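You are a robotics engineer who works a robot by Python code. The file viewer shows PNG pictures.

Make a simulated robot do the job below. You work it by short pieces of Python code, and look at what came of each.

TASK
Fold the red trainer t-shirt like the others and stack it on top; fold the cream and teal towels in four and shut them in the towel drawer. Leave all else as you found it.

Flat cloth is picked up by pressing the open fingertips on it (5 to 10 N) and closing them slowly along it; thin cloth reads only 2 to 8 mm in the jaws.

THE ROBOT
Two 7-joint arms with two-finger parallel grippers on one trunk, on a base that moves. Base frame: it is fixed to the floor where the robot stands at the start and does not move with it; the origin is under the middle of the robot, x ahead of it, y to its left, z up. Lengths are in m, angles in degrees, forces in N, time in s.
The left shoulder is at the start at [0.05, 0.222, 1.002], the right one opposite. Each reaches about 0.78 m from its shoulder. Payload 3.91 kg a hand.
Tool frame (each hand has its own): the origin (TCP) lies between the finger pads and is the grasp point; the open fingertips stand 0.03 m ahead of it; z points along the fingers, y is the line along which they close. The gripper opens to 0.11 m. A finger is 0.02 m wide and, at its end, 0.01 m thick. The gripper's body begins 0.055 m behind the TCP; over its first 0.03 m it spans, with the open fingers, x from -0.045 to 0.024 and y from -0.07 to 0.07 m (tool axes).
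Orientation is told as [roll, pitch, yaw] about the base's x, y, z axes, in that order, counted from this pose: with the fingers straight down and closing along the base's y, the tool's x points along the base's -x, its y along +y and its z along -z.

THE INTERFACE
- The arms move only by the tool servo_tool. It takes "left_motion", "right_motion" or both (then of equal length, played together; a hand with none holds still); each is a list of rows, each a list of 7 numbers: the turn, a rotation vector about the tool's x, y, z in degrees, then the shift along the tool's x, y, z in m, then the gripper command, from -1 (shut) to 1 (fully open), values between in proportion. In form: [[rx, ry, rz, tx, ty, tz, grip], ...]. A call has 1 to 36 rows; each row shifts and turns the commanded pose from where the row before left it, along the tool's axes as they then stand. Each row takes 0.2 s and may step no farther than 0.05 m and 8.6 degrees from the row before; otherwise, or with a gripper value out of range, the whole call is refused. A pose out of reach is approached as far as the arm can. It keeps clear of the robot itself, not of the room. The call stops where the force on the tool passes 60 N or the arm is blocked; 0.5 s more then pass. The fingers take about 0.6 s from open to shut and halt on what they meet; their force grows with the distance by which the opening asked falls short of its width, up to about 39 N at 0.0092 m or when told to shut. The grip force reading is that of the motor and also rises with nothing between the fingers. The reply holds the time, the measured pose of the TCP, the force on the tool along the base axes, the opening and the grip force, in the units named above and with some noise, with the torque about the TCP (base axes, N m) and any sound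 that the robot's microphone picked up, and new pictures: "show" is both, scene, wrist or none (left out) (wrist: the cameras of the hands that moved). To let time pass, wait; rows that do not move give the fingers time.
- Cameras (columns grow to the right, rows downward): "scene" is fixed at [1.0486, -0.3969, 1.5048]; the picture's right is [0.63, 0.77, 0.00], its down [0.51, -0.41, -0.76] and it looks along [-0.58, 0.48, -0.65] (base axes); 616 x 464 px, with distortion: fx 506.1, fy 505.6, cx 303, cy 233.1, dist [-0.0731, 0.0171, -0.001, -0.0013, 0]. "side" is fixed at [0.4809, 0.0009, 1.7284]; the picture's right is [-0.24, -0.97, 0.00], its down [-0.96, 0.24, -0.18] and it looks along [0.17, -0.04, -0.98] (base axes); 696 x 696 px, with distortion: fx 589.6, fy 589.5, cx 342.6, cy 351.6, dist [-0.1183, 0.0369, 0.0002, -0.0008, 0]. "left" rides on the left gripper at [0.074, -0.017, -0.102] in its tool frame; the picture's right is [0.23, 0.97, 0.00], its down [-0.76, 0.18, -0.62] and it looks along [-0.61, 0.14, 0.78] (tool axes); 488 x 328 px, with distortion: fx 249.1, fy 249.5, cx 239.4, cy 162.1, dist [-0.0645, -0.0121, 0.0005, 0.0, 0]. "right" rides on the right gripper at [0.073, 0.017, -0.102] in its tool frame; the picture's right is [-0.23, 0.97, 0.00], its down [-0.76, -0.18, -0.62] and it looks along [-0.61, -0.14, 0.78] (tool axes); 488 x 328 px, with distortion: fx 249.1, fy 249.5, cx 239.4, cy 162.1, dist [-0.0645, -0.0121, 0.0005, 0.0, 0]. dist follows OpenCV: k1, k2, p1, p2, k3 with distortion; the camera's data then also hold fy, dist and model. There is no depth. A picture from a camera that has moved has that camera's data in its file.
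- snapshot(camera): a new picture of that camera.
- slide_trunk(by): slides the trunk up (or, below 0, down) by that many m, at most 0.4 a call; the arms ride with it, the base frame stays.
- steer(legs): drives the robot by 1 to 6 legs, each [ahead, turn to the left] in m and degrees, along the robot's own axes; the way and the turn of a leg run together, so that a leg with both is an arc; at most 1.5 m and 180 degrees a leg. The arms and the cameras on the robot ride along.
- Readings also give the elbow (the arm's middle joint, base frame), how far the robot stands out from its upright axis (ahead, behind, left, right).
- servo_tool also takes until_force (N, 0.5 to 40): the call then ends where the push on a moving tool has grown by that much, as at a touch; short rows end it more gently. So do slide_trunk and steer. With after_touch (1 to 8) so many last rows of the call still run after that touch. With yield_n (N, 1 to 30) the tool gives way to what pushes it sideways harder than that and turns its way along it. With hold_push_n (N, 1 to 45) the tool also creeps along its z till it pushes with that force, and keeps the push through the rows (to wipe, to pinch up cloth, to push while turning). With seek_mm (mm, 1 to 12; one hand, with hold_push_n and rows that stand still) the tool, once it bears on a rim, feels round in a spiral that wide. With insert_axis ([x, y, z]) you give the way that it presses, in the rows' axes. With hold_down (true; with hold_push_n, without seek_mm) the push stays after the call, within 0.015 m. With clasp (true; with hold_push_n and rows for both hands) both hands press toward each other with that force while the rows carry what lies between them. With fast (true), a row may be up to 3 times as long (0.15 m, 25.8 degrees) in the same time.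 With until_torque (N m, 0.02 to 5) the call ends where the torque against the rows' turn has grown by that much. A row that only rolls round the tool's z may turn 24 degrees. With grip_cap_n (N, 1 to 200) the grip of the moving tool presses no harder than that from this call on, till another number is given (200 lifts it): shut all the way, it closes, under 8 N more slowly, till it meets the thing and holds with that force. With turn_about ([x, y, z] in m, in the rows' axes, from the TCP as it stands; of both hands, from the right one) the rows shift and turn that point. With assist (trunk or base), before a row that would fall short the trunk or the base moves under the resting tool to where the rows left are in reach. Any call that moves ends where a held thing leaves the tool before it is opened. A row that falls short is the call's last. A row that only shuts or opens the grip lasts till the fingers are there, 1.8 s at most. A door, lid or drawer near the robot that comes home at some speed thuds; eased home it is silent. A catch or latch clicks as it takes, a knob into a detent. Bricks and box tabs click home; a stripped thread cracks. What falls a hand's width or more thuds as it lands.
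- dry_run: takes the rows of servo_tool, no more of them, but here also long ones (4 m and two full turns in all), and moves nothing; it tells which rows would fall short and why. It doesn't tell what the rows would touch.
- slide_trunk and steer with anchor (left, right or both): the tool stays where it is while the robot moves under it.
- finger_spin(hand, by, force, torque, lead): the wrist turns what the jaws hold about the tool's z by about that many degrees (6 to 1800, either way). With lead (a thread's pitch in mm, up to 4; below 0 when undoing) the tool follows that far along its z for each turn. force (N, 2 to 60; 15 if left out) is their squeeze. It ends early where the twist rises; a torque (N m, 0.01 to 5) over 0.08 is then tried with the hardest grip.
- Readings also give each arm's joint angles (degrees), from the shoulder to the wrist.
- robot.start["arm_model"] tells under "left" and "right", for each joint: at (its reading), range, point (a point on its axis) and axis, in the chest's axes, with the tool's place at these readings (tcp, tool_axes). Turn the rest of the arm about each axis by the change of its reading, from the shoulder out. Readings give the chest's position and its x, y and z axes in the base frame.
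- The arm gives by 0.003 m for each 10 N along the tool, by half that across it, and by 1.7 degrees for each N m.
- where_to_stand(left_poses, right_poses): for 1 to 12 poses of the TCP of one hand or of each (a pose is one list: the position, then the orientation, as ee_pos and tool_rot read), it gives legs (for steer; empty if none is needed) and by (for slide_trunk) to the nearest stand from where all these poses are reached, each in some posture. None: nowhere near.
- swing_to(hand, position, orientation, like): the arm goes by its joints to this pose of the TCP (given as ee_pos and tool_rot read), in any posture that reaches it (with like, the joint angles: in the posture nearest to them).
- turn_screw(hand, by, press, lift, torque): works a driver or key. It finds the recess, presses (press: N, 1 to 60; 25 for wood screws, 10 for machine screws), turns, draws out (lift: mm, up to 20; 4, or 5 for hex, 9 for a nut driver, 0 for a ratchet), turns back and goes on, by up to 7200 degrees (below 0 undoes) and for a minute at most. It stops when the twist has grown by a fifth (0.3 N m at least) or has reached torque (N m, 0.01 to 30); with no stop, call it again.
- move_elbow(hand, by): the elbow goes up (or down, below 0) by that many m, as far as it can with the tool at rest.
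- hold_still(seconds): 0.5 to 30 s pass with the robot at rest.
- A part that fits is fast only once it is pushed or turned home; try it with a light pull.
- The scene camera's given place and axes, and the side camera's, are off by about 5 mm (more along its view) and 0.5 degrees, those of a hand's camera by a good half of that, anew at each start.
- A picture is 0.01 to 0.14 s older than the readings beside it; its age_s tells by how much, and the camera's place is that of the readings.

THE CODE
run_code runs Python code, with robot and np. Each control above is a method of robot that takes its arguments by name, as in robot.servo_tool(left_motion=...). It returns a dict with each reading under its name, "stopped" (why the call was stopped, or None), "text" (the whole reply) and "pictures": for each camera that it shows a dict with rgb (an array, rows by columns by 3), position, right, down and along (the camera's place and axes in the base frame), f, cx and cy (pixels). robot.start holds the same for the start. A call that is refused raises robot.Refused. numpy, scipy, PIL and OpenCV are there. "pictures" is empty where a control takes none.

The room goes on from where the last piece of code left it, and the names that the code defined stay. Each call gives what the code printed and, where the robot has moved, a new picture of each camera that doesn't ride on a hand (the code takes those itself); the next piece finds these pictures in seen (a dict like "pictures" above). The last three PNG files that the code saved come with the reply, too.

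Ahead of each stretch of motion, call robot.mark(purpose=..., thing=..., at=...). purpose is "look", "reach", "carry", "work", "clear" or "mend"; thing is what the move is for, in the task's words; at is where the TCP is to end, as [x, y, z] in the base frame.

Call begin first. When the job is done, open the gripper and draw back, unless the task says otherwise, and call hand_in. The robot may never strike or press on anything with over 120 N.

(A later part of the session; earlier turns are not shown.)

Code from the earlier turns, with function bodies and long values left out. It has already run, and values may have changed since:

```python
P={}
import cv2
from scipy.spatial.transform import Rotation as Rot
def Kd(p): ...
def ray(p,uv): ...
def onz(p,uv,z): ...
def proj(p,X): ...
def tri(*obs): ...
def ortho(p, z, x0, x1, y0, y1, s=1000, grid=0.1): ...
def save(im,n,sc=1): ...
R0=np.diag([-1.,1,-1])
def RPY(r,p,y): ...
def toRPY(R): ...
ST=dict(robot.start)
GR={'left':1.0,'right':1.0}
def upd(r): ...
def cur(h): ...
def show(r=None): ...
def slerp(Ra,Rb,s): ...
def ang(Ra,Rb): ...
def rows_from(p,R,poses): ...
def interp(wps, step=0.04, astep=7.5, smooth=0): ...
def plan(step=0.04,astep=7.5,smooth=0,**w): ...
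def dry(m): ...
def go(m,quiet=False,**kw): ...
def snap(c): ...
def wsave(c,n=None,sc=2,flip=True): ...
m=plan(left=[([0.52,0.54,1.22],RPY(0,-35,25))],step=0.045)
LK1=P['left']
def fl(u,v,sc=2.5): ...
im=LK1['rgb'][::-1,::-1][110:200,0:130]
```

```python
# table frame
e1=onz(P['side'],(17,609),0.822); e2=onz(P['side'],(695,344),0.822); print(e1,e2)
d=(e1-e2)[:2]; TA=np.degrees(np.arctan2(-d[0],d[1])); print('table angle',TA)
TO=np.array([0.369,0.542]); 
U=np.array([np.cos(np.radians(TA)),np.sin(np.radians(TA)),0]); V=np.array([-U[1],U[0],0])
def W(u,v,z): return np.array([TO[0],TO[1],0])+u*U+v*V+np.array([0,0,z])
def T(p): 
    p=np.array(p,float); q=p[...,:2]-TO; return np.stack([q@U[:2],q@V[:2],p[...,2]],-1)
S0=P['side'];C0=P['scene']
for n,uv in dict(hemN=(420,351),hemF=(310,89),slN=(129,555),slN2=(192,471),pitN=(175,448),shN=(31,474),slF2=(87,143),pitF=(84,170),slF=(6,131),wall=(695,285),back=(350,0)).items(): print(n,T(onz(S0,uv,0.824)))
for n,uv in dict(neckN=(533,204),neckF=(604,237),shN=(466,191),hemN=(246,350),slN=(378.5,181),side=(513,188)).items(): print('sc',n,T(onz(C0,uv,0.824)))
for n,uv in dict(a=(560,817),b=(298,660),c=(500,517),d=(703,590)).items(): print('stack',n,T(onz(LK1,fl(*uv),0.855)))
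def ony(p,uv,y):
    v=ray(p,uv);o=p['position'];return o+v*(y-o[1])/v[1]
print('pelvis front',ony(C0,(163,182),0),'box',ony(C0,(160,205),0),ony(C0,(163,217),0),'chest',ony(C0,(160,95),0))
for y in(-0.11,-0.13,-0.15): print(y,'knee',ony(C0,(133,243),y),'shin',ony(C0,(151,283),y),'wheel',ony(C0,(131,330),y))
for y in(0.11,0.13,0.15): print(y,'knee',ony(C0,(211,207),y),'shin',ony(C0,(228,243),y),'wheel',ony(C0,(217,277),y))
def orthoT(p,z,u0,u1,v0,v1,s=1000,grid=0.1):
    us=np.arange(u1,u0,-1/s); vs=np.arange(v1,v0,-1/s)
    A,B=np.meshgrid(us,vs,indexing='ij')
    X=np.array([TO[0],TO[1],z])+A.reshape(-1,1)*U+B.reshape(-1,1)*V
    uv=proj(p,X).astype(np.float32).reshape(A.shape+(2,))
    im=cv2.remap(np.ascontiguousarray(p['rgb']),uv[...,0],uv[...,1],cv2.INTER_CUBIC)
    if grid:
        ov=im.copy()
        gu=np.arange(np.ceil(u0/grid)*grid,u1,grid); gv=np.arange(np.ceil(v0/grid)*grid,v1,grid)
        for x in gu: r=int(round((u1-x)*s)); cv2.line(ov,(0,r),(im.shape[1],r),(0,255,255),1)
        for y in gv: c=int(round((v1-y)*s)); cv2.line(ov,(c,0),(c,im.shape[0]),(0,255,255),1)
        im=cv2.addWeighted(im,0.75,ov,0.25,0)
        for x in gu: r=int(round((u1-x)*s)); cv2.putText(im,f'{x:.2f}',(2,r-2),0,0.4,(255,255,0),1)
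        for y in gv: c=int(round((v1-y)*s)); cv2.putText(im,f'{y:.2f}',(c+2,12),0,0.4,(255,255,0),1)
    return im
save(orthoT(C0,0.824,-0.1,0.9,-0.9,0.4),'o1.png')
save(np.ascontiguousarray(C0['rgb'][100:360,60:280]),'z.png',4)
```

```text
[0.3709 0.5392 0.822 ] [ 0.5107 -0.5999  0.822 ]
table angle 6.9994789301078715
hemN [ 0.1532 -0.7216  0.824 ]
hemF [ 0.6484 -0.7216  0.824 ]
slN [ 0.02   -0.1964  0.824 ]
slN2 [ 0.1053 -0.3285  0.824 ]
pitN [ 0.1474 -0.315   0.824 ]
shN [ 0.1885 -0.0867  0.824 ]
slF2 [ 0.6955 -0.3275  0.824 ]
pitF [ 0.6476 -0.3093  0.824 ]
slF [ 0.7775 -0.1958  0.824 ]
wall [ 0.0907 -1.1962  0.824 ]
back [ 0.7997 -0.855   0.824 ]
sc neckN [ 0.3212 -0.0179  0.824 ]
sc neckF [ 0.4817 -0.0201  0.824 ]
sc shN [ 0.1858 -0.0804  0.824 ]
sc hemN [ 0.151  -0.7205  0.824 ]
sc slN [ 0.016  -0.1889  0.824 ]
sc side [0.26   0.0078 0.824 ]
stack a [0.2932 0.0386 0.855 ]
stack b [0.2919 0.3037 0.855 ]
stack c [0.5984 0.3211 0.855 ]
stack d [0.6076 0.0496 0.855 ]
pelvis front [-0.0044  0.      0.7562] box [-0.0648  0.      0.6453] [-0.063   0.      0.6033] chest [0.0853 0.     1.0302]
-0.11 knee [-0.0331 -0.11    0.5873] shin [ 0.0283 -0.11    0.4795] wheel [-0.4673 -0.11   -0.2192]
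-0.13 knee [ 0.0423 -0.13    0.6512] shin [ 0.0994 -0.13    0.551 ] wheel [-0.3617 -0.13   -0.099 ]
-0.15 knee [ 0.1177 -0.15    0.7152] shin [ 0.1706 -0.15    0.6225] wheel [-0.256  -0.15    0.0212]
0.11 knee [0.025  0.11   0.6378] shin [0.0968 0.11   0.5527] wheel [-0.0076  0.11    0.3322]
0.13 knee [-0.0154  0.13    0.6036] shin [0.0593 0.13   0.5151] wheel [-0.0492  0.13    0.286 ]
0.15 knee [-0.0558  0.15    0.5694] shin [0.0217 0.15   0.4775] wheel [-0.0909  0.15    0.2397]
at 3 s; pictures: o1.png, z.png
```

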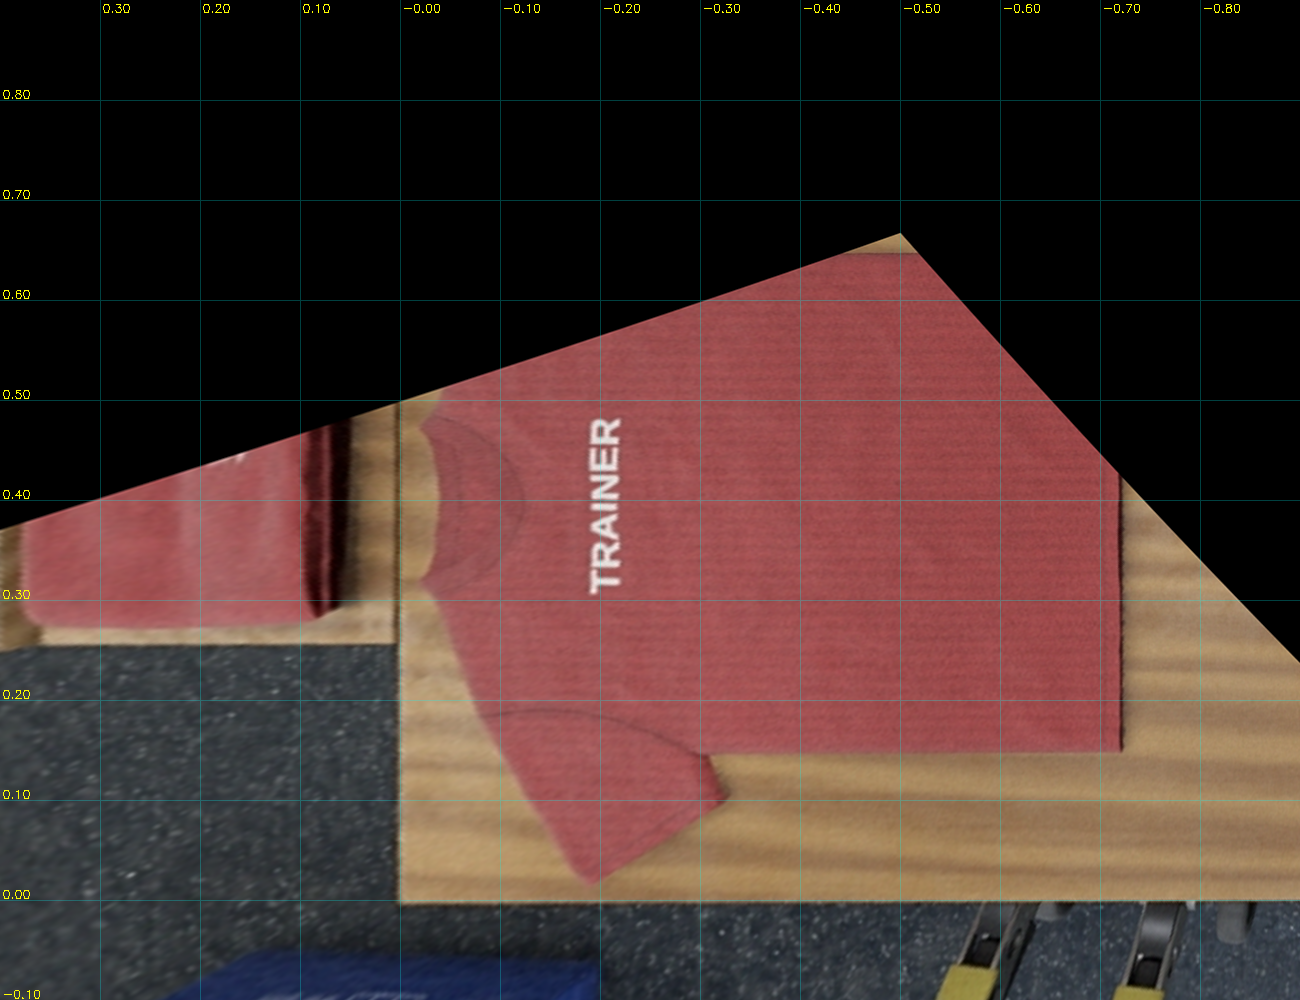

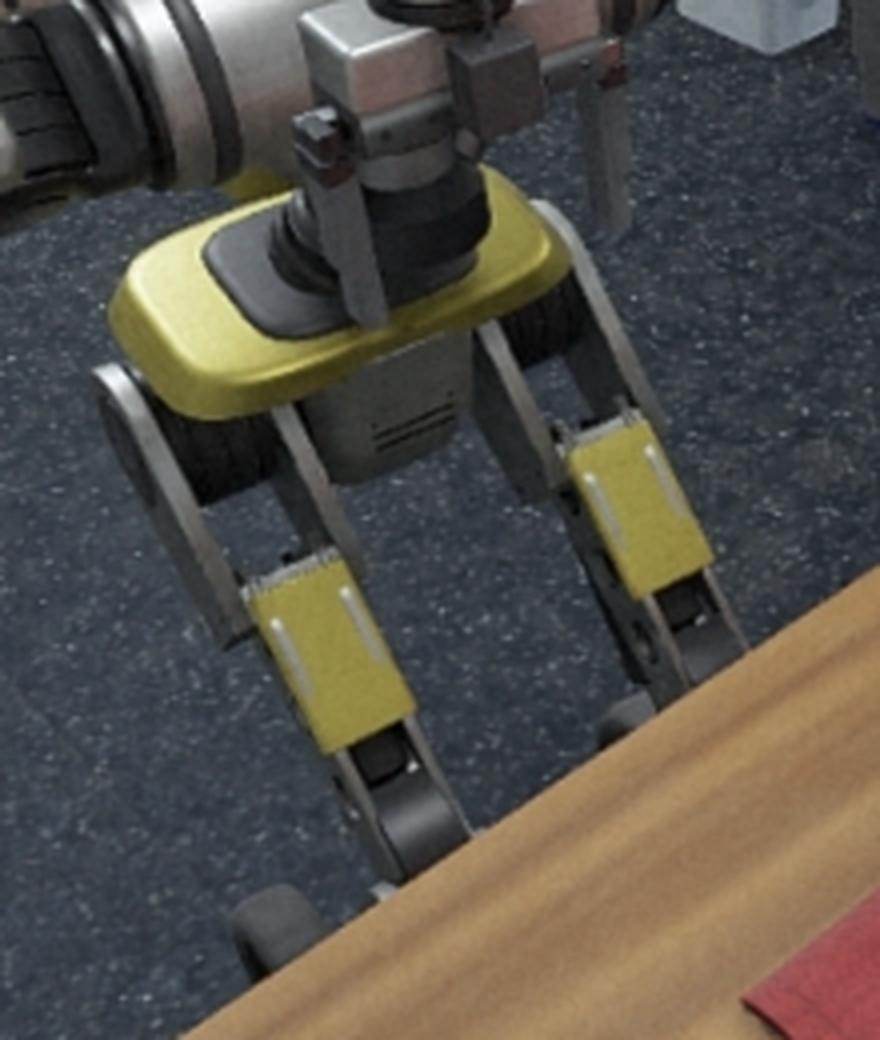

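```python
from scipy.optimize import least_squares
AM=robot.start['arm_model']
def fk(h,q,full=False):
    a=AM[h]; R=np.eye(3); t=np.zeros(3); pts=[]
    for i in range(7):
        ax=np.array(a['axis'][i]); ax=ax/np.linalg.norm(ax); p=np.array(a['point'][i])
        pts.append(R@p+t)
        Ri=Rot.from_rotvec(ax*np.radians(q[i]-a['at'][i])).as_matrix()
        t=R@(p-Ri@p)+t; R=R@Ri
    p=R@np.array(a['tcp'])+t; Q=R@np.array(a['tool_axes']).T
    return (p,Q,pts) if full else (p,Q)
print(fk('left',ST['left_joint angles'])[0]+ST['chest position'],ST['left_ee_pos'],toRPY(fk('left',ST['left_joint angles'])[1]))
def Rz(a): return Rot.from_euler('z',a,degrees=True).as_matrix()
def ik(h,p,R,base,cz,q0,mg=3):
    B=Rz(base[2]); pl=B.T@(np.array(p)-[base[0],base[1],cz]); Rl=B.T@R
    rg=np.array(AM[h]['range']); lo=rg[:,0]+mg; hi=rg[:,1]-mg; q0=np.clip(q0,lo+.1,hi-.1)
    def f(q):
        a,Q=fk(h,q); return np.r_[(a-pl)*1000,Rot.from_matrix(Rl.T@Q).as_rotvec()*200,(q-q0)*0.02]
    s=least_squares(f,q0,bounds=(lo,hi),max_nfev=60)
    a,Q,pts=fk(h,s.x,True)
    return s.x,np.linalg.norm(a-pl),ang(Rl,Q),B@pts[3]+[base[0],base[1],cz]
def TR(yaw,tilt=0,side=0):
    # table-relative: yaw about z, then tilt (fingers toward +u), side (fingers toward +v)
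    return Rz(TA)@Rot.from_euler('x',side,degrees=True).as_matrix()@Rot.from_euler('y',-tilt,degrees=True).as_matrix()@Rz(yaw)@R0
def B(u,v,hd=0): return [*W(u,v,0)[:2],TA+hd]
def chk(h,poses,base,cz,q=None):
    q=np.array(q if q is not None else AM[h]['at'])
    for p,R in poses:
        q,e,a,el=ik(h,p,R,base,cz,q)
        print(h,T(p),'err %.3f %.1f'%(e,a),np.round(q),'el',T(el))
    return q
print(T([0,0,0]))
for cz in(1.0,1.12,1.2):
  print('cz',cz)
  for h,yw,v in(('left',-90,-0.075),('right',90,-0.695)):
    chk(h,[(W(0.265,v,0.85),TR(yw)),(W(0.15,v-0.03,1.1),TR(yw)),(W(0.0,v-0.07,1.34),TR(yw)),(W(0.25,v-0.08,1.1),TR(yw,15)),(W(0.48,v-0.08,0.86),TR(yw,35))],B(-0.22,-0.46),cz)
```

```text
[0.5088 0.5136 1.2081] [0.5087, 0.5133, 1.2084] [  0.6716 -32.6982  22.7908]
[-0.4323 -0.493   0.    ]
cz 1.0
left [ 0.265 -0.075  0.85 ] err 0.086 43.8 [ 128.   52. -144.  120. -117.   65. -169.] el [-0.0073 -0.0117  1.1066]
left [ 0.15  -0.105  1.1  ] err 0.122 40.6 [ 125.   63.  -75.  116.  -61.  112. -169.] el [-0.0479  0.019   1.0902]
left [-0.    -0.145  1.34 ] err 0.124 43.2 [ 149.   56.  -68.   87.  -24.  112. -169.] el [-0.082  -0.0029  1.1615]
left [ 0.25  -0.155  1.1  ] err 0.108 42.0 [ 118.   50.  -75.  112.  -86.  112. -169.] el [ 0.0084 -0.0208  1.1003]
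left [ 0.48  -0.155  0.86 ] err 0.028 23.4 [ 113.   34. -144.   77. -140.   21. -169.] el [ 0.0688 -0.0798  1.0837]
right [ 0.265 -0.695  0.85 ] err 0.056 31.3 [ 132.   33. -144.  121. -102.   52. -169.] el [ 0.0289 -0.8363  1.1602]
right [ 0.15  -0.725  1.1  ] err 0.091 30.2 [ 119.   53.  -69.  114.  -58.  112. -169.] el [-0.0032 -0.9079  1.1011]
right [-0.    -0.765  1.34 ] err 0.121 42.1 [ 149.   54.  -68.   87.  -24.  112. -169.] el [-0.08   -0.9134  1.1657]
right [ 0.25  -0.775  1.1  ] err 0.110 43.0 [ 118.   51.  -75.  112.  -86.  112. -169.] el [ 0.0044 -0.9028  1.0996]
right [ 0.48  -0.775  0.86 ] err 0.028 23.8 [ 113.   35. -144.   76. -141.   20. -169.] el [ 0.0664 -0.8451  1.0812]
cz 1.12
left [ 0.265 -0.075  0.85 ] err 0.065 37.5 [ 108.   53. -144.  111. -134.   51. -169.] el [ 0.0125 -0.0058  1.1631]
left [ 0.15  -0.105  1.1  ] err 0.109 36.3 [ 111.   64.  -79.  130.  -75.  112. -169.] el [-0.0343  0.0219  1.1758]
left [-0.    -0.145  1.34 ] err 0.113 31.0 [ 142.   63.  -67.  109.  -27.  112. -169.] el [-0.0817  0.018   1.2455]
left [ 0.25  -0.155  1.1  ] err 0.072 35.4 [ 151.   44. -144.  128. -104.   64. -169.] el [-0.05   -0.0387  1.3069]
left [ 0.48  -0.155  0.86 ] err 0.020 16.4 [  98.   30. -144.   65. -142.   14. -169.] el [ 0.0931 -0.099   1.1421]
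right [ 0.265 -0.695  0.85 ] err 0.042 25.1 [ 114.   34. -144.  113. -114.   47. -169.] el [ 0.0697 -0.8367  1.2075]
right [ 0.15  -0.725  1.1  ] err 0.078 25.7 [ 103.   54.  -69.  127.  -71.  112. -169.] el [ 0.0128 -0.9124  1.1707]
right [-0.    -0.765  1.34 ] err 0.109 29.8 [ 142.   61.  -67.  109.  -27.  112. -169.] el [-0.0782 -0.9345  1.25  ]
right [ 0.25  -0.775  1.1  ] err 0.074 36.2 [ 151.   45. -144.  128. -105.   65. -169.] el [-0.0511 -0.8859  1.3026]
right [ 0.48  -0.775  0.86 ] err 0.020 16.6 [  98.   31. -144.   64. -143.   13. -169.] el [ 0.0909 -0.8254  1.1405]
cz 1.2
left [ 0.265 -0.075  0.85 ] err 0.049 32.9 [  95.   53. -144.   99. -145.   35. -169.] el [ 0.0177 -0.006   1.201 ]
left [ 0.15  -0.105  1.1  ] err 0.089 36.6 [ 146.   54. -144.  141.  -99.   79. -169.] el [-0.0527 -0.0035  1.3426]
left [-0.    -0.145  1.34 ] err 0.106 23.2 [ 136.   66.  -66.  123.  -30.  112. -169.] el [-0.0794  0.0263  1.305 ]
left [ 0.25  -0.155  1.1  ] err 0.061 29.6 [ 139.   46. -144.  128. -113.   62. -169.] el [-0.0186 -0.0307  1.3522]
left [ 0.48  -0.155  0.86 ] err 0.018 13.1 [  87.   25. -144.   52. -142.    8. -169.] el [ 0.1031 -0.122   1.1687]
right [ 0.265 -0.695  0.85 ] err 0.034 22.3 [ 101.   32. -144.  104. -122.   41. -169.] el [ 0.0859 -0.8317  1.234 ]
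right [ 0.15  -0.725  1.1  ] err 0.063 28.5 [ 149.   43. -144.  141.  -92.   64. -169.] el [-0.038  -0.8756  1.3849]
right [-0.    -0.765  1.34 ] err 0.100 22.1 [ 135.   65.  -65.  123.  -30.  112. -169.] el [-0.0746 -0.9432  1.3086]
right [ 0.25  -0.775  1.1  ] err 0.064 30.5 [ 139.   48. -144.  127. -114.   63. -169.] el [-0.0207 -0.8939  1.3479]
right [ 0.48  -0.775  0.86 ] err 0.018 13.2 [  87.   26. -144.   51. -143.    7. -169.] el [ 0.1013 -0.802   1.1674]
at 3 s; pictures: none, as the robot has not moved
```

```python
for cz in(1.0,1.12):
  print('cz',cz)
  for h,yw,v in(('left',90,-0.075),('right',-90,-0.695)):
    chk(h,[(W(0.265,v,0.85),TR(yw)),(W(0.15,v-0.03,1.1),TR(yw)),(W(0.0,v-0.07,1.34),TR(yw)),(W(0.25,v-0.08,1.1),TR(yw,15)),(W(0.48,v-0.08,0.86),TR(yw,35))],B(-0.22,-0.46),cz)
show()
```

```text
cz 1.0
left [ 0.265 -0.075  0.85 ] err 0.000 0.0 [ 127.   53. -140.   83.  -65.   76.  -73.] el [-0.0087 -0.0093  1.1036]
left [ 0.15  -0.105  1.1  ] err 0.000 0.0 [ 161.   54. -133.   87.  -54.  111.  -65.] el [-0.0955 -0.0073  1.174 ]
left [-0.    -0.145  1.34 ] err 0.098 33.3 [167.  53. -99.  80. -38. 112. -38.] el [-0.123  -0.0126  1.1899]
left [ 0.25  -0.155  1.1  ] err 0.000 0.0 [ 144.   47. -116.   80.  -66.   98.  -61.] el [-0.0344 -0.033   1.1692]
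left [ 0.48  -0.155  0.86 ] err 0.000 0.0 [ 103.   31. -119.   50.  -78.   48.  -70.] el [ 0.0899 -0.1009  1.052 ]
right [ 0.265 -0.695  0.85 ] err 0.000 0.0 [ 114.   44. -116.   92.  -73.   80.  -47.] el [ 0.0427 -0.8742  1.083 ]
right [ 0.15  -0.725  1.1  ] err 0.000 0.0 [ 147.   49. -111.   92.  -53.  112.  -46.] el [-0.0504 -0.8954  1.1709]
right [-0.    -0.765  1.34 ] err 0.095 32.5 [167.  52. -99.  80. -37. 112. -37.] el [-0.1222 -0.9041  1.1936]
right [ 0.25  -0.775  1.1  ] err 0.000 0.0 [ 144.   48. -116.   79.  -66.   99.  -62.] el [-0.037  -0.8903  1.1673]
right [ 0.48  -0.775  0.86 ] err 0.000 0.0 [ 103.   31. -119.   49.  -77.   48.  -72.] el [ 0.0884 -0.8224  1.0507]
cz 1.12
left [ 0.265 -0.075  0.85 ] err 0.000 0.0 [ 112.   51. -142.   81.  -68.   59.  -72.] el [ 0.0198 -0.0157  1.1802]
left [ 0.15  -0.105  1.1  ] err 0.000 0.0 [ 153.   67. -134.  106.  -65.  100.  -58.] el [-0.0983  0.0297  1.2309]
left [-0.    -0.145  1.34 ] err 0.077 19.3 [ 167.   61. -106.  101.  -37.  112.  -35.] el [-0.1286  0.0137  1.2749]
left [ 0.25  -0.155  1.1  ] err 0.000 0.0 [ 138.   56. -123.   98.  -73.   83.  -54.] el [-0.041  -0.0016  1.2486]
left [ 0.48  -0.155  0.86 ] err 0.000 0.0 [  90.   28. -121.   44.  -79.   35.  -70.] el [ 0.1017 -0.115   1.1114]
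right [ 0.265 -0.695  0.85 ] err 0.000 0.0 [  99.   42. -119.   90.  -82.   67.  -45.] el [ 0.0612 -0.8686  1.1482]
right [ 0.15  -0.725  1.1  ] err 0.000 0.0 [ 131.   60. -106.  111.  -64.  102.  -39.] el [-0.0415 -0.9307  1.2236]
right [-0.    -0.765  1.34 ] err 0.073 18.4 [ 167.   60. -106.  101.  -36.  112.  -34.] el [-0.1276 -0.9304  1.28  ]
right [ 0.25  -0.775  1.1  ] err 0.000 0.0 [ 139.   57. -124.   98.  -73.   83.  -55.] el [-0.0449 -0.9219  1.246 ]
right [ 0.48  -0.775  0.86 ] err 0.000 0.0 [  90.   28. -121.   44.  -77.   35.  -72.] el [ 0.1001 -0.8084  1.1098]
t 2.6 stopped None base [-0.0003, -0.0006, 0.1] chest [-0.0001, -0.0001, 1.0014]
  left [0.5087, 0.5133, 1.2084] [0.7, -32.7, 22.7] F [-4.0, -1.5, -1.9] w 0.11 gf 0.1 q [140.8, 40.5, -109.5, 31.5, -89.5, 97.5, -172.9] el [0.206, 0.401, 1.182]
  right [0.3312, -0.0837, 1.0355] [0.1, -0.1, -0.1] F [0.3, 1.1, -1.4] w 0.11 gf 0.0 q [129.7, 30.7, -91.3, 105.8, -51.8, 98.3, -102.3] el [0.255, -0.357, 1.171]
at 3 s; pictures: none, as the robot has not moved
```

```python
q1=np.array([161,54,-133,87,-54,111,-65.])
for ub in(-0.24,-0.30,-0.36):
 for cz in(1.12,1.23):
  for tl in(0,25,50):
    q,e,a,el=ik('left',W(0.02,-0.13,1.37),TR(90,tl),B(ub,-0.44),cz,q1)
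    print(ub,cz,tl,'err %.3f %.1f'%(e,a),np.round(q))
for ub in(-0.18,-0.24,-0.30):
 for cz in(1.0,1.12,1.23):
  for tl in(30,45):
    for uu in (0.52,0.48,0.44,0.40,0.36,0.32):
        q,e,a,el=ik('left',W(uu,-0.13,0.86),TR(90,tl),B(ub,-0.44),cz,np.array([103,31,-119,50,-78,48,-70.]),mg=6)
        if e<0.001: break
    print(ub,cz,tl,'max u',uu,np.round(q))
```

```text
-0.24 1.12 0 err 0.071 19.2 [ 167.   54. -111.   89.  -42.  112.  -45.]
-0.24 1.12 25 err 0.037 11.0 [167.  60. -98.  96. -57. 112. -46.]
-0.24 1.12 50 err 0.004 1.3 [167.  65. -86. 106. -70. 112. -45.]
-0.24 1.23 0 err 0.042 7.2 [ 167.   61. -118.  106.  -44.  112.  -42.]
-0.24 1.23 25 err 0.013 2.9 [ 167.   71. -102.  116.  -57.  112.  -39.]
-0.24 1.23 50 err 0.000 0.0 [167.  81. -91. 130. -70. 107. -38.]
-0.3 1.12 0 err 0.054 13.1 [ 167.   42. -126.   74.  -44.  112.  -61.]
-0.3 1.12 25 err 0.015 4.2 [ 167.   51. -108.   84.  -60.  112.  -55.]
-0.3 1.12 50 err 0.000 0.0 [167.  62. -97. 101. -74. 104. -50.]
-0.3 1.23 0 err 0.015 2.3 [ 167.   51. -129.   93.  -46.  112.  -54.]
-0.3 1.23 25 err 0.000 0.0 [ 167.   65. -112.  108.  -62.  107.  -47.]
-0.3 1.23 50 err 0.000 0.0 [ 167.   78. -104.  126.  -78.   97.  -42.]
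-0.36 1.12 0 err 0.023 8.7 [ 167.   28. -144.   60.  -37.  112.  -77.]
-0.36 1.12 25 err 0.000 0.0 [ 167.   42. -121.   72.  -57.  108.  -65.]
-0.36 1.12 50 err 0.000 0.0 [ 167.   57. -108.   95.  -75.   94.  -54.]
-0.36 1.23 0 err 0.000 0.0 [ 160.   43. -131.   80.  -47.  112.  -63.]
-0.36 1.23 25 err 0.000 0.0 [ 167.   57. -124.   99.  -63.   97.  -54.]
-0.36 1.23 50 err 0.000 0.0 [ 167.   72. -115.  119.  -83.   86.  -45.]
-0.18 1.0 30 max u 0.52 [ 101.   27. -116.   41.  -74.   55.  -78.]
-0.18 1.0 45 max u 0.52 [ 105.   36. -123.   62.  -91.   35.  -56.]
-0.18 1.12 30 max u 0.52 [  88.   25. -116.   35.  -74.   43.  -79.]
-0.18 1.12 45 max u 0.52 [  91.   33. -124.   55. -100.   23.  -49.]
-0.18 1.23 30 max u 0.48 [  79.   27. -121.   42.  -79.   30.  -70.]
-0.18 1.23 45 max u 0.52 [  74.   22. -122.   32.  -84.   14.  -66.]
-0.24 1.0 30 max u 0.48 [  97.   19. -112.   22.  -70.   58.  -88.]
-0.24 1.0 45 max u 0.52 [  93.   19. -111.   22.  -72.   41.  -87.]
-0.24 1.12 30 max u 0.44 [  92.   30. -121.   48.  -79.   41.  -70.]
-0.24 1.12 45 max u 0.48 [  89.   28. -123.   44.  -87.   23.  -62.]
-0.24 1.23 30 max u 0.44 [  74.   20. -114.   26.  -73.   34.  -84.]
-0.24 1.23 45 max u 0.44 [  74.   30. -115.   45. -115.   16.  -41.]
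-0.3 1.0 30 max u 0.4 [ 101.   27. -116.   41.  -74.   55.  -78.]
-0.3 1.0 45 max u 0.44 [  99.   27. -117.   41.  -79.   37.  -73.]
-0.3 1.12 30 max u 0.4 [  88.   25. -116.   35.  -74.   43.  -79.]
-0.3 1.12 45 max u 0.44 [  83.   22. -115.   30.  -77.   27.  -79.]
-0.3 1.23 30 max u 0.36 [  79.   27. -121.   42.  -79.   30.  -70.]
-0.3 1.23 45 max u 0.4 [  74.   22. -122.   32.  -84.   14.  -66.]
at 3 s; pictures: none, as the robot has not moved
```

```python
def baseT():
    b=ST['robot x, y, heading']; t=T([b[0],b[1],0]); return np.array([t[0],t[1],b[2]-TA])
def showT():
    print('baseT',baseT(),'cz',ST['chest position'][2],'stands',ST['stands out'])
    for h in('left','right'): print(' ',h,'T',T(ST[h+'_ee_pos']),'F',ST[h+'_force'],'w',ST[h+'_width'],'gf',ST[h+'_grasp_force'],'q',ST[h+'_joint angles'],'elT',T(ST[h+'_elbow']))
def extra(r):
    ex=[l for l in r['text'].split('\n') if not l.startswith(('left_','right_','time','trunk travel','robot x','stands out','chest'))]
    print('t',r.get('time'),'stopped:',r['stopped'],'|',' | '.join(ex))
def mv(m,**kw):
    r=go(m,quiet=True,**kw); extra(r); showT(); return r
def steer(legs,**kw):
    r=upd(robot.steer(legs=legs,**kw)); extra(r); showT(); return r
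def trunk(by,**kw):
    r=upd(robot.slide_trunk(by=by,**kw)); extra(r); showT(); return r
def G(w): return 2*w/0.11-1
def mark(p,t,at): robot.mark(purpose=p,thing=t,at=[float(x) for x in at])
mark('reach','red trainer t-shirt',W(0.266,-0.078,0.87))
steer([[0.19,6.9]])
m=plan(left=[(W(0.266,-0.078,0.93),TR(90),G(0.06)),(W(0.266,-0.078,0.868),TR(90),G(0.06))],right=[(W(0.266,-0.697,0.93),TR(-90),G(0.06)),(W(0.266,-0.697,0.868),TR(-90),G(0.06))],smooth=1)
print(len(m['left_motion'])); dry(m)
```

```text
t 4.4 stopped: None | 
baseT [-0.2429 -0.5094  0.4005] cz 1.0014 stands [0.56, 0.29, 0.58, 0.41]
  left T [0.2628 0.0116 1.2083] F [-3.0, -1.1, 0.3] w 0.11 gf 0.0 q [140.9, 40.5, -109.6, 31.6, -89.6, 97.4, -172.4] elT [-0.0398 -0.1029  1.182 ]
  right T [ 0.0878 -0.5866  1.0353] F [-0.1, 0.5, 0.2] w 0.11 gf 0.1 q [129.7, 30.7, -91.4, 105.8, -51.8, 98.3, -102.3] elT [ 0.0123 -0.8599  1.171 ]
15
every row is in reach
at 4 s; pictures: scene, side
```

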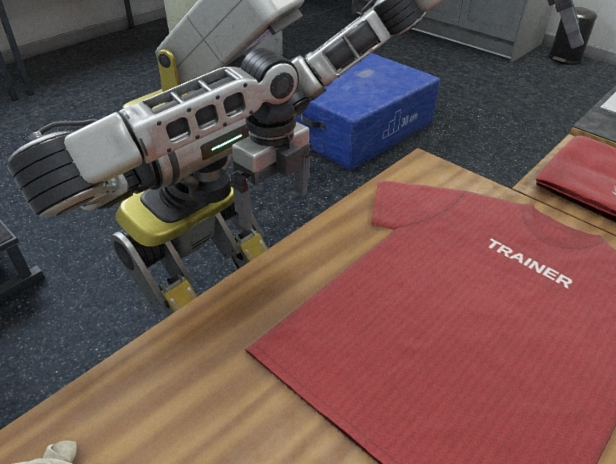

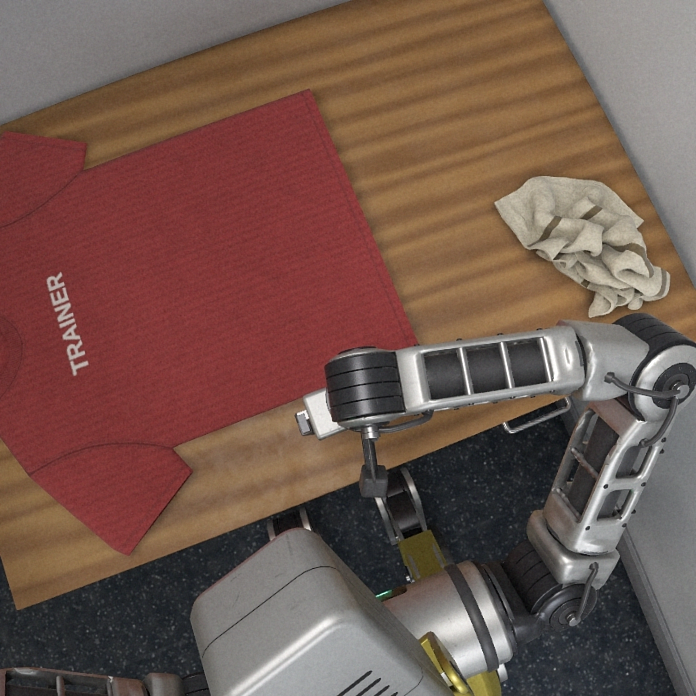

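```python
print('head',[T(onz(seen['side'],(300,530),z)) for z in (1.15,1.25,1.35)],T(tri((seen['side'],(297,531)),(seen['scene'],(300,12)))[0]))
mark('reach','red trainer t-shirt',W(0.266,-0.078,0.868))
mv(m,show='wrist')
wsave('left');wsave('right')
```

```text
head [array([-0.0058, -0.4876,  1.15  ]), array([ 0.003 , -0.4985,  1.25  ]), array([ 0.0118, -0.5094,  1.35  ])] [ 0.0198 -0.4844  1.2731]
t 7.8 stopped: None | left joints allow a turn about the tool's z of: [90.0, -250.0] | right joints allow a turn about the tool's z of: [230.0, -120.0]
baseT [-0.241  -0.5042  0.8005] cz 1.0018 stands [0.57, 0.29, 0.52, 0.45]
  left T [ 0.2659 -0.0783  0.8675] F [-0.4, -0.7, 0.8] w 0.06 gf 0.1 q [111.4, 55.4, -114.5, 68.6, -76.4, 88.1, -79.7] elT [-0.0219 -0.0468  1.061 ]
  right T [ 0.2665 -0.697   0.8679] F [0.4, 0.1, -0.1] w 0.06 gf 0.2 q [115.1, 33.8, -118.3, 83.6, -67.6, 79.6, -47.4] elT [ 0.0456 -0.8761  1.102 ]
at 8 s; pictures: scene, side, left.png, right.png
```

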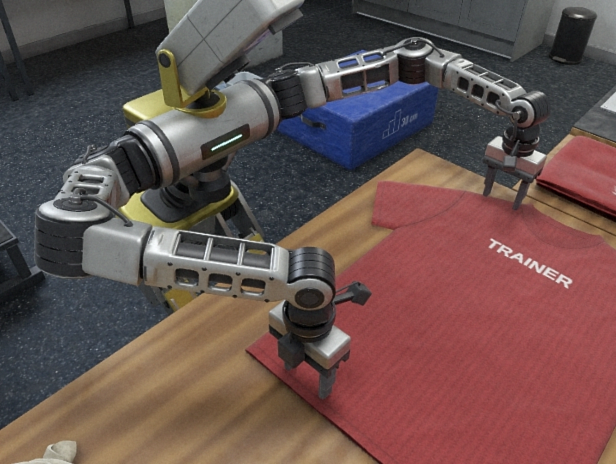

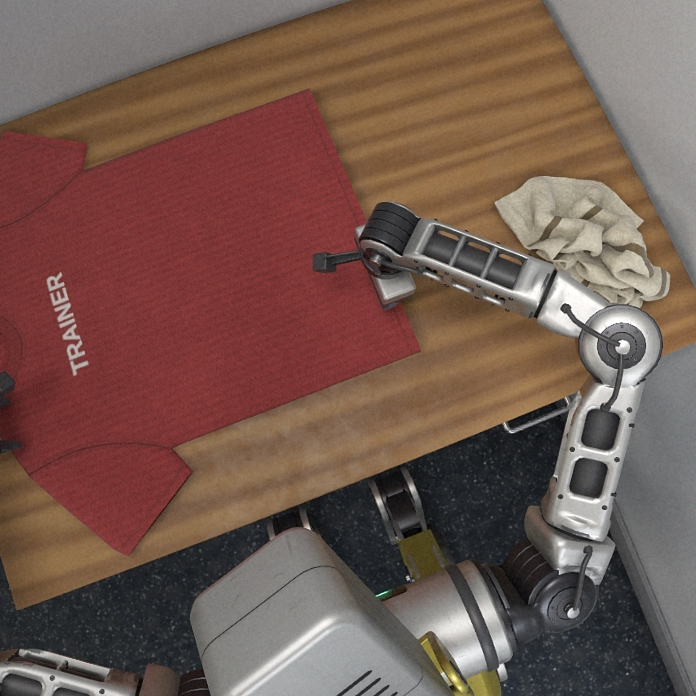

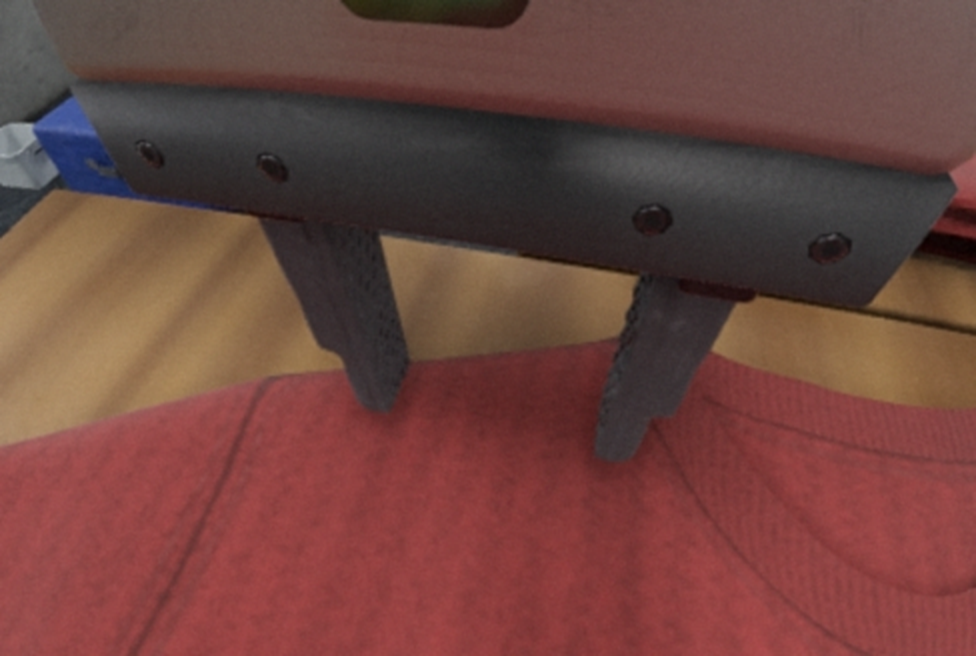

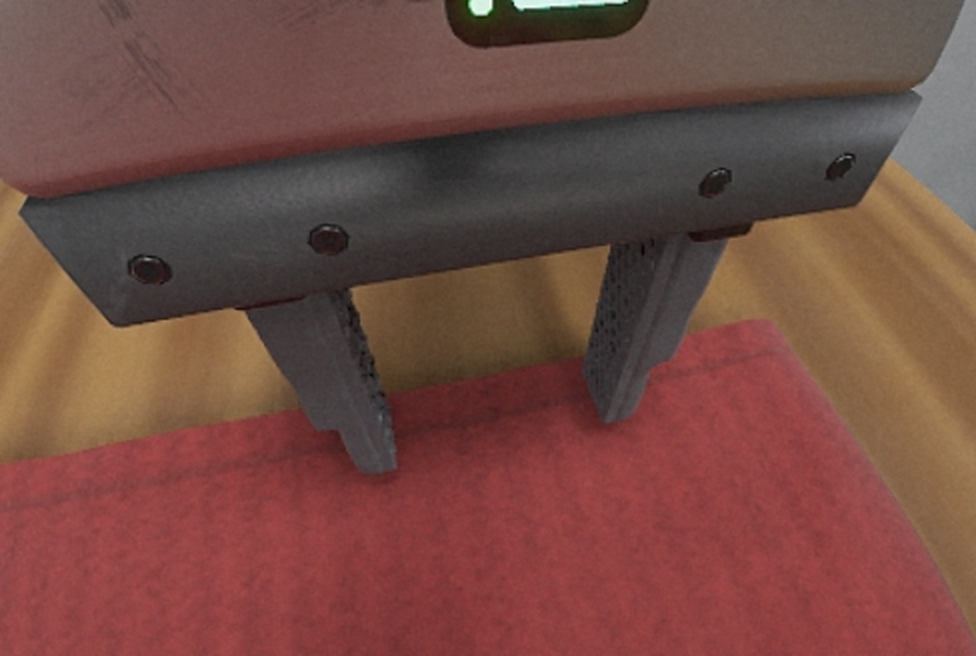

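```python
def pinch(hands,push=7,nstill=6,nclose=8,**kw):
    m={}
    for h in hands:
        g0=GR[h]
        m[h+'_motion']=[[0,0,0,0,0,0,g0]]*nstill+[[0,0,0,0,0,0,float(g0+(-1-g0)*(i+1)/nclose)] for i in range(nclose)]+[[0,0,0,0,0,0,-1]]
    return mv(m,hold_push_n=push,**kw)
mark('work','red trainer t-shirt',W(0.266,-0.078,0.852))
pinch(['left','right'],show='wrist')
wsave('left');wsave('right')
```

```text
t 16.3 stopped: None | left joints allow a turn about the tool's z of: [90.0, -250.0] | right joints allow a turn about the tool's z of: [230.0, -120.0]
baseT [-0.241  -0.5042  0.8005] cz 1.0018 stands [0.57, 0.29, 0.52, 0.45]
  left T [ 0.2658 -0.0786  0.8529] F [-2.2, 0.6, 6.6] w 0.0046 gf 7.4 q [109.5, 55.8, -114.2, 69.2, -77.1, 86.3, -79.5] elT [-0.0207 -0.0458  1.055 ]
  right T [ 0.2665 -0.6966  0.853 ] F [0.2, 1.6, 7.3] w 0.0034 gf 32.0 q [113.6, 34.0, -118.6, 84.4, -69.2, 77.7, -46.3] elT [ 0.0474 -0.8773  1.096 ]
at 17 s; pictures: scene, side, left.png, right.png
```

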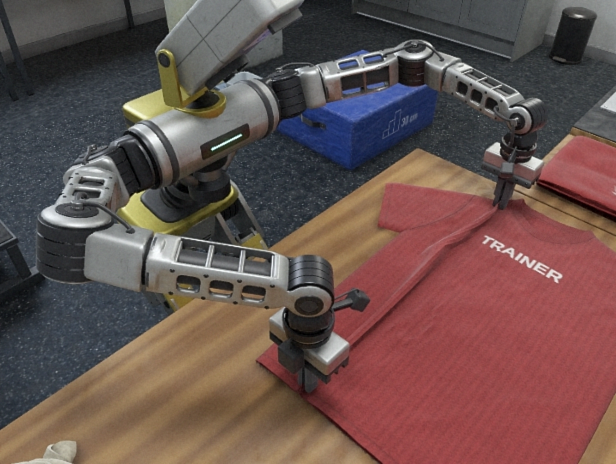

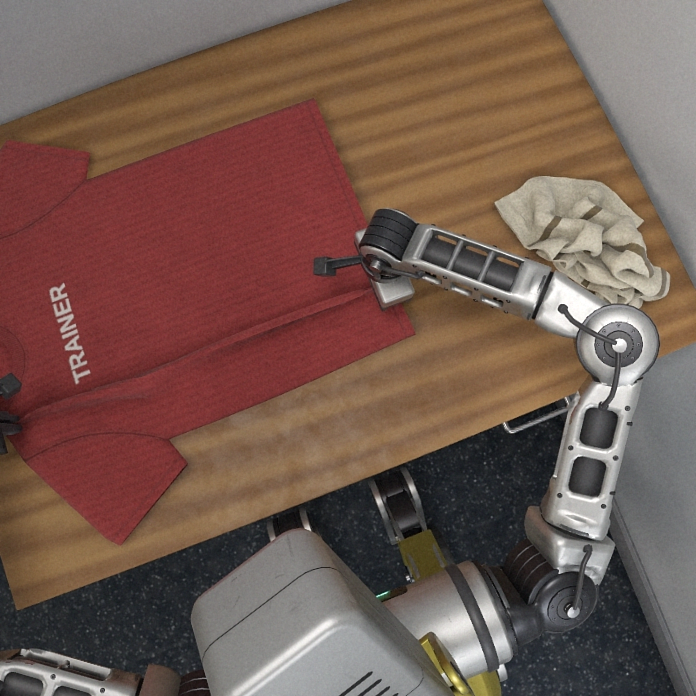

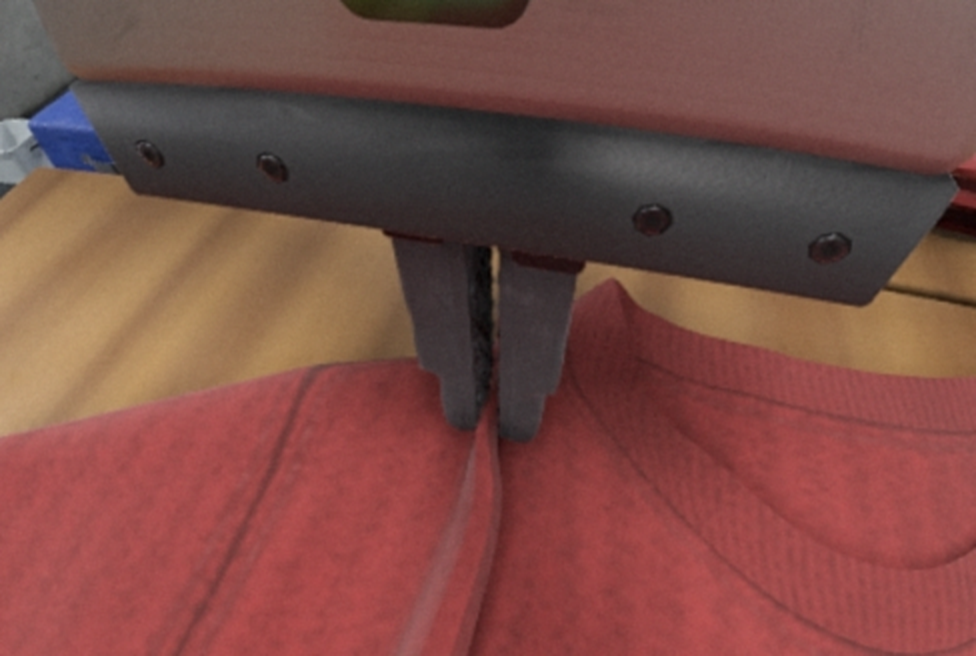

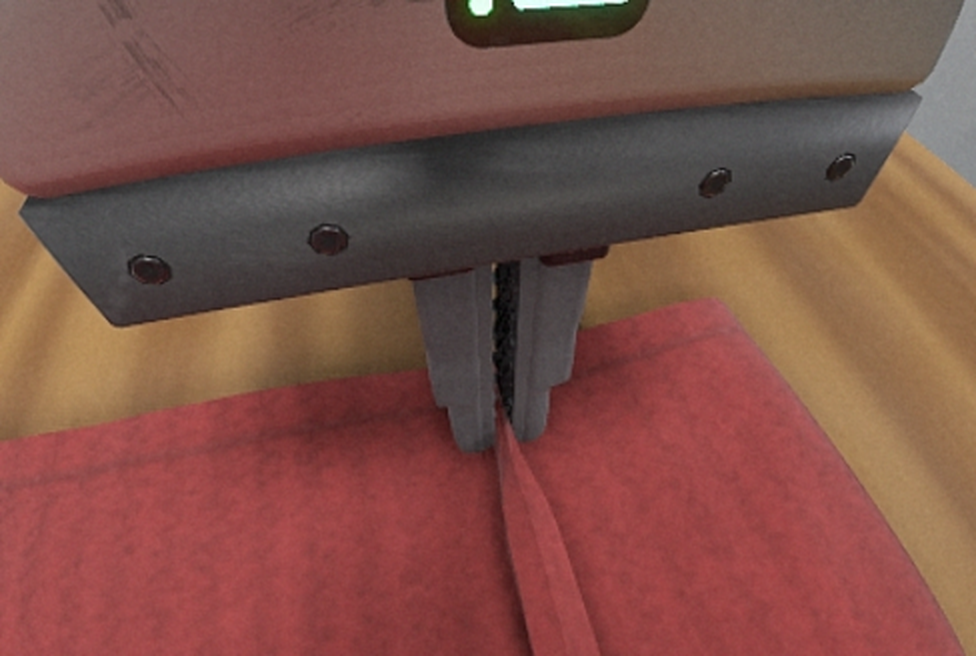

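```python
vL,vR=-0.0786,-0.6966
def two(L,dvl=0,dvr=0):
    # L: list of (u,dv,z,tilt[,grip])
    return dict(left=[(W(x[0],vL+x[1]+dvl,x[2]),TR(90,x[3]),*x[4:]) for x in L],right=[(W(x[0],vR+x[1]+dvr,x[2]),TR(-90,x[3]),*x[4:]) for x in L])
for uu,tl in((0.0,50),(-0.02,55),(-0.02,65),(-0.04,65)):
    m=plan(step=0.03,astep=6,smooth=2,**two([(0.266,0,0.98,0),(0.17,-0.05,1.10,25),(uu,-0.11,1.15,tl)]))
    print(uu,tl,len(m['left_motion'])); dry(m)
print(ST['trunk travel left (down, up)'])
```

```text
0.0 50 18
every row is in reach
-0.02 55 18
every row is in reach
-0.02 65 18
every row is in reach
-0.04 65 19
every row is in reach
[-0.243, 0.239]
at 18 s; pictures: scene, side
```

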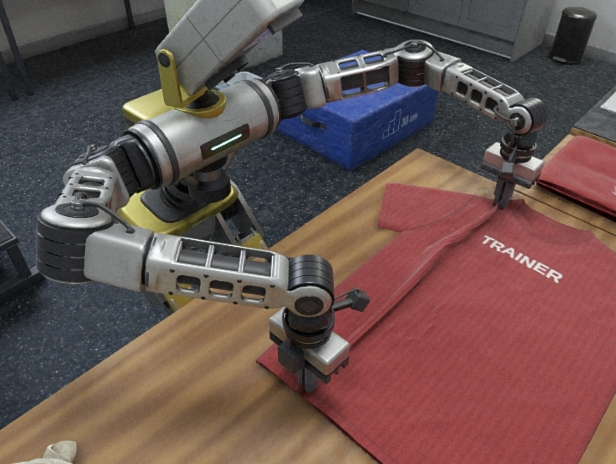

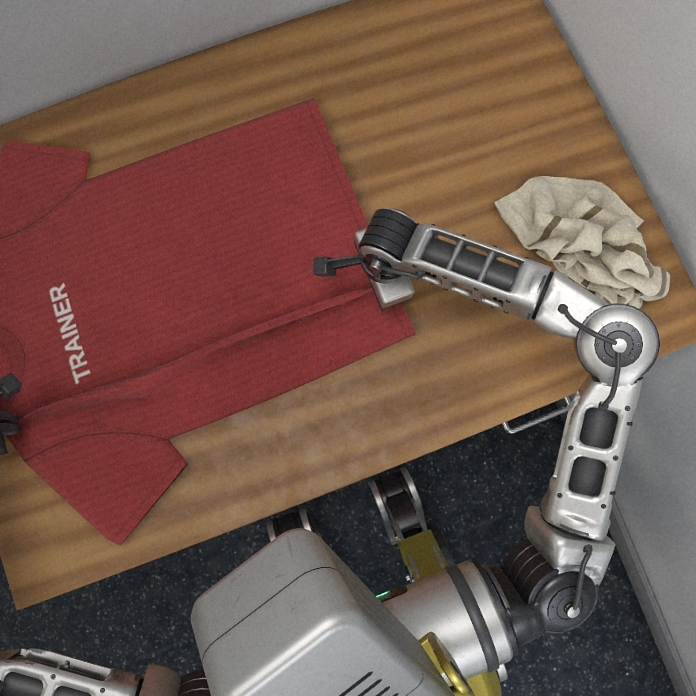

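```python
mark('work','red trainer t-shirt',W(-0.02,vL-0.11,1.15))
m=plan(step=0.03,astep=6,smooth=2,**two([(0.266,0,0.98,0),(0.17,-0.05,1.10,25),(-0.02,-0.11,1.15,55)]))
mv(m,show='wrist'); wsave('left');wsave('right')
```

```text
t 21.7 stopped: None | left joints allow a turn about the tool's z of: [130.0, -210.0] | right joints allow a turn about the tool's z of: [200.0, -140.0]
baseT [-0.241  -0.5042  0.8005] cz 1.0008 stands [0.29, 0.29, 0.58, 0.58]
  left T [-0.0179 -0.1877  1.1482] F [-4.7, -1.9, 0.0] w 0.0046 gf 6.7 q [156.3, 84.0, -70.3, 132.0, -66.8, 111.5, -37.3] elT [-0.1819  0.0123  1.049 ]
  right T [-0.0172 -0.8076  1.1485] F [0.9, 1.8, -0.3] w 0.0034 gf 30.9 q [152.5, 81.2, -65.4, 132.9, -65.9, 112.4, -33.0] elT [-0.1693 -1.018   1.061 ]
at 22 s; pictures: scene, side, left.png, right.png
```

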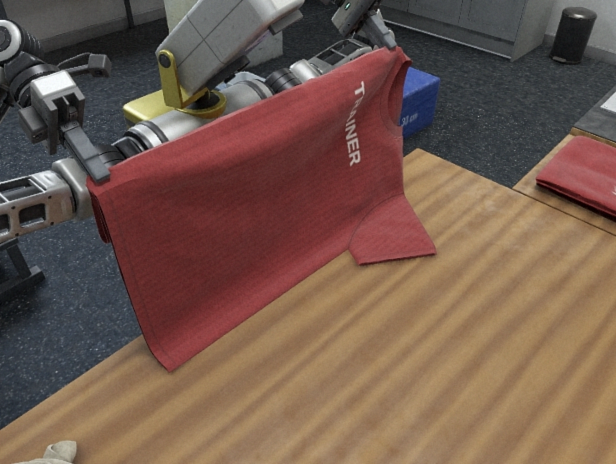

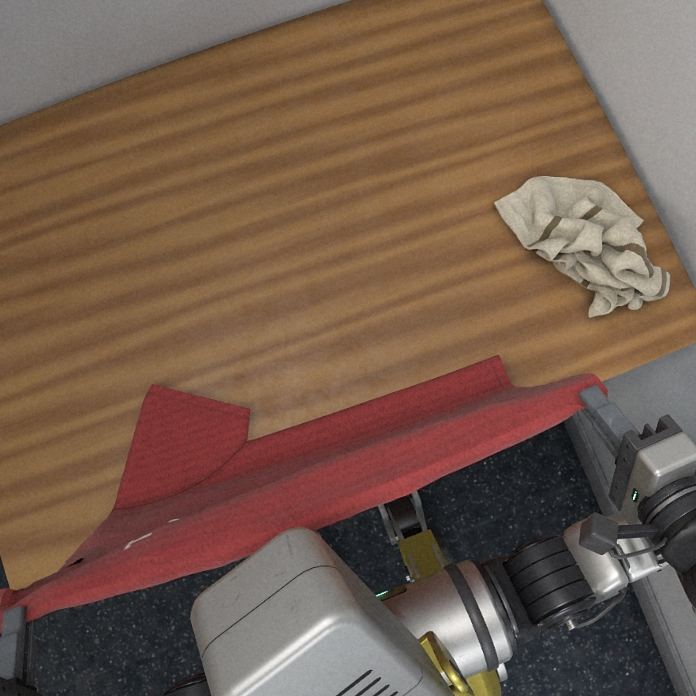

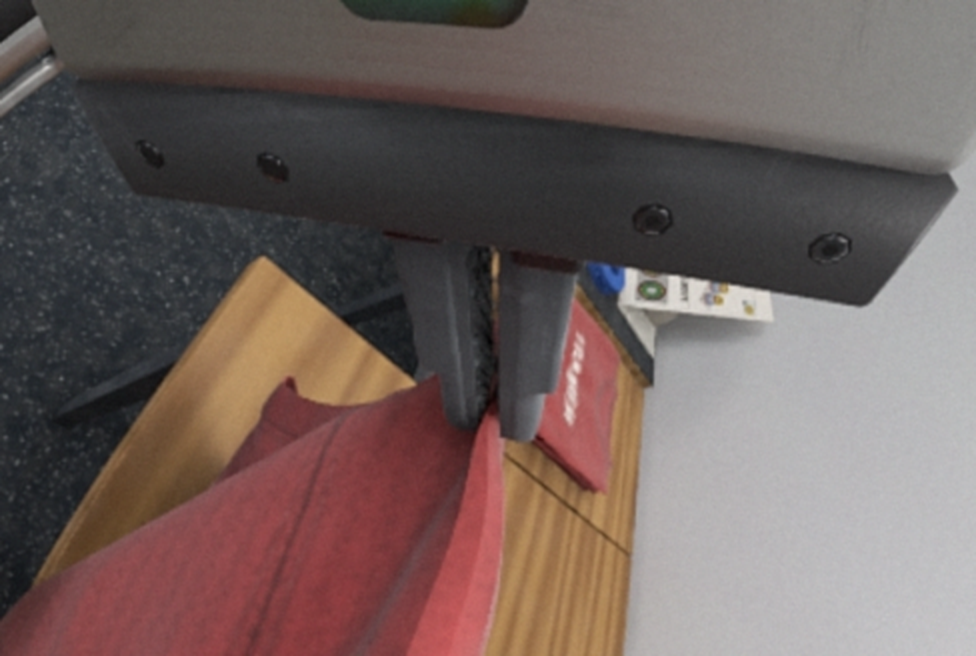

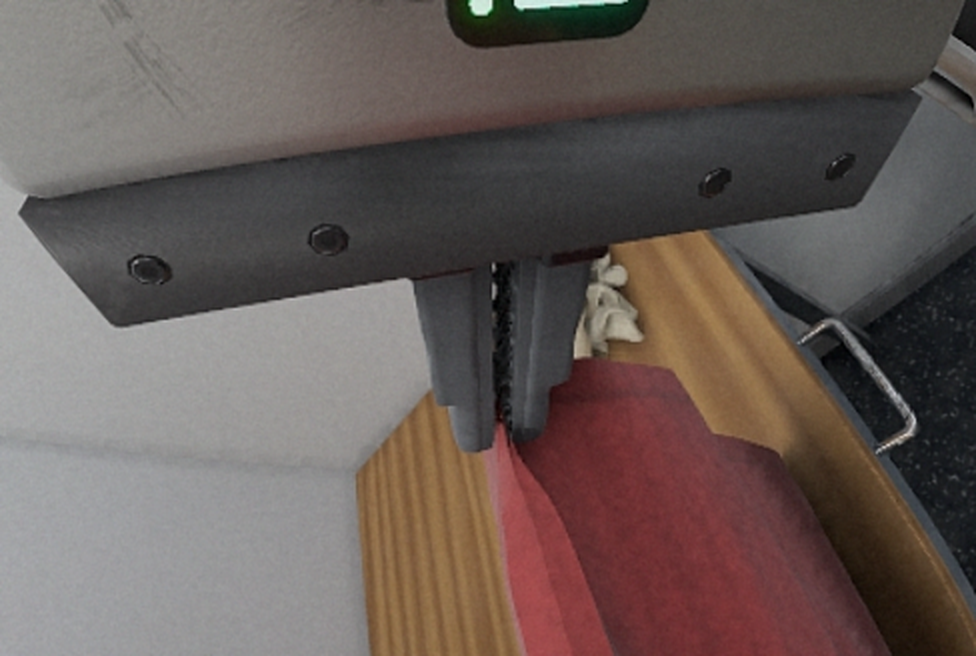

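```python
mark('work','red trainer t-shirt',W(-0.02,vL-0.11,1.38))
trunk(0.22)
snap('left');snap('right'); wsave('left');wsave('right')
```

```text
t 25.2 stopped: None | 
baseT [-0.241  -0.5042  0.8005] cz 1.2194 stands [0.29, 0.29, 0.58, 0.58]
  left T [-0.0176 -0.1884  1.3673] F [-2.8, -2.2, -0.6] w 0.0046 gf 7.0 q [153.7, 83.7, -67.6, 131.8, -66.7, 111.8, -37.1] elT [-0.1799  0.012   1.269 ]
  right T [-0.0172 -0.8071  1.3678] F [-0.2, 1.2, -0.9] w 0.0034 gf 31.8 q [153.5, 81.1, -66.5, 132.7, -65.9, 112.3, -33.0] elT [-0.1693 -1.018   1.281 ]
at 26 s; pictures: scene, side, left.png, right.png
```

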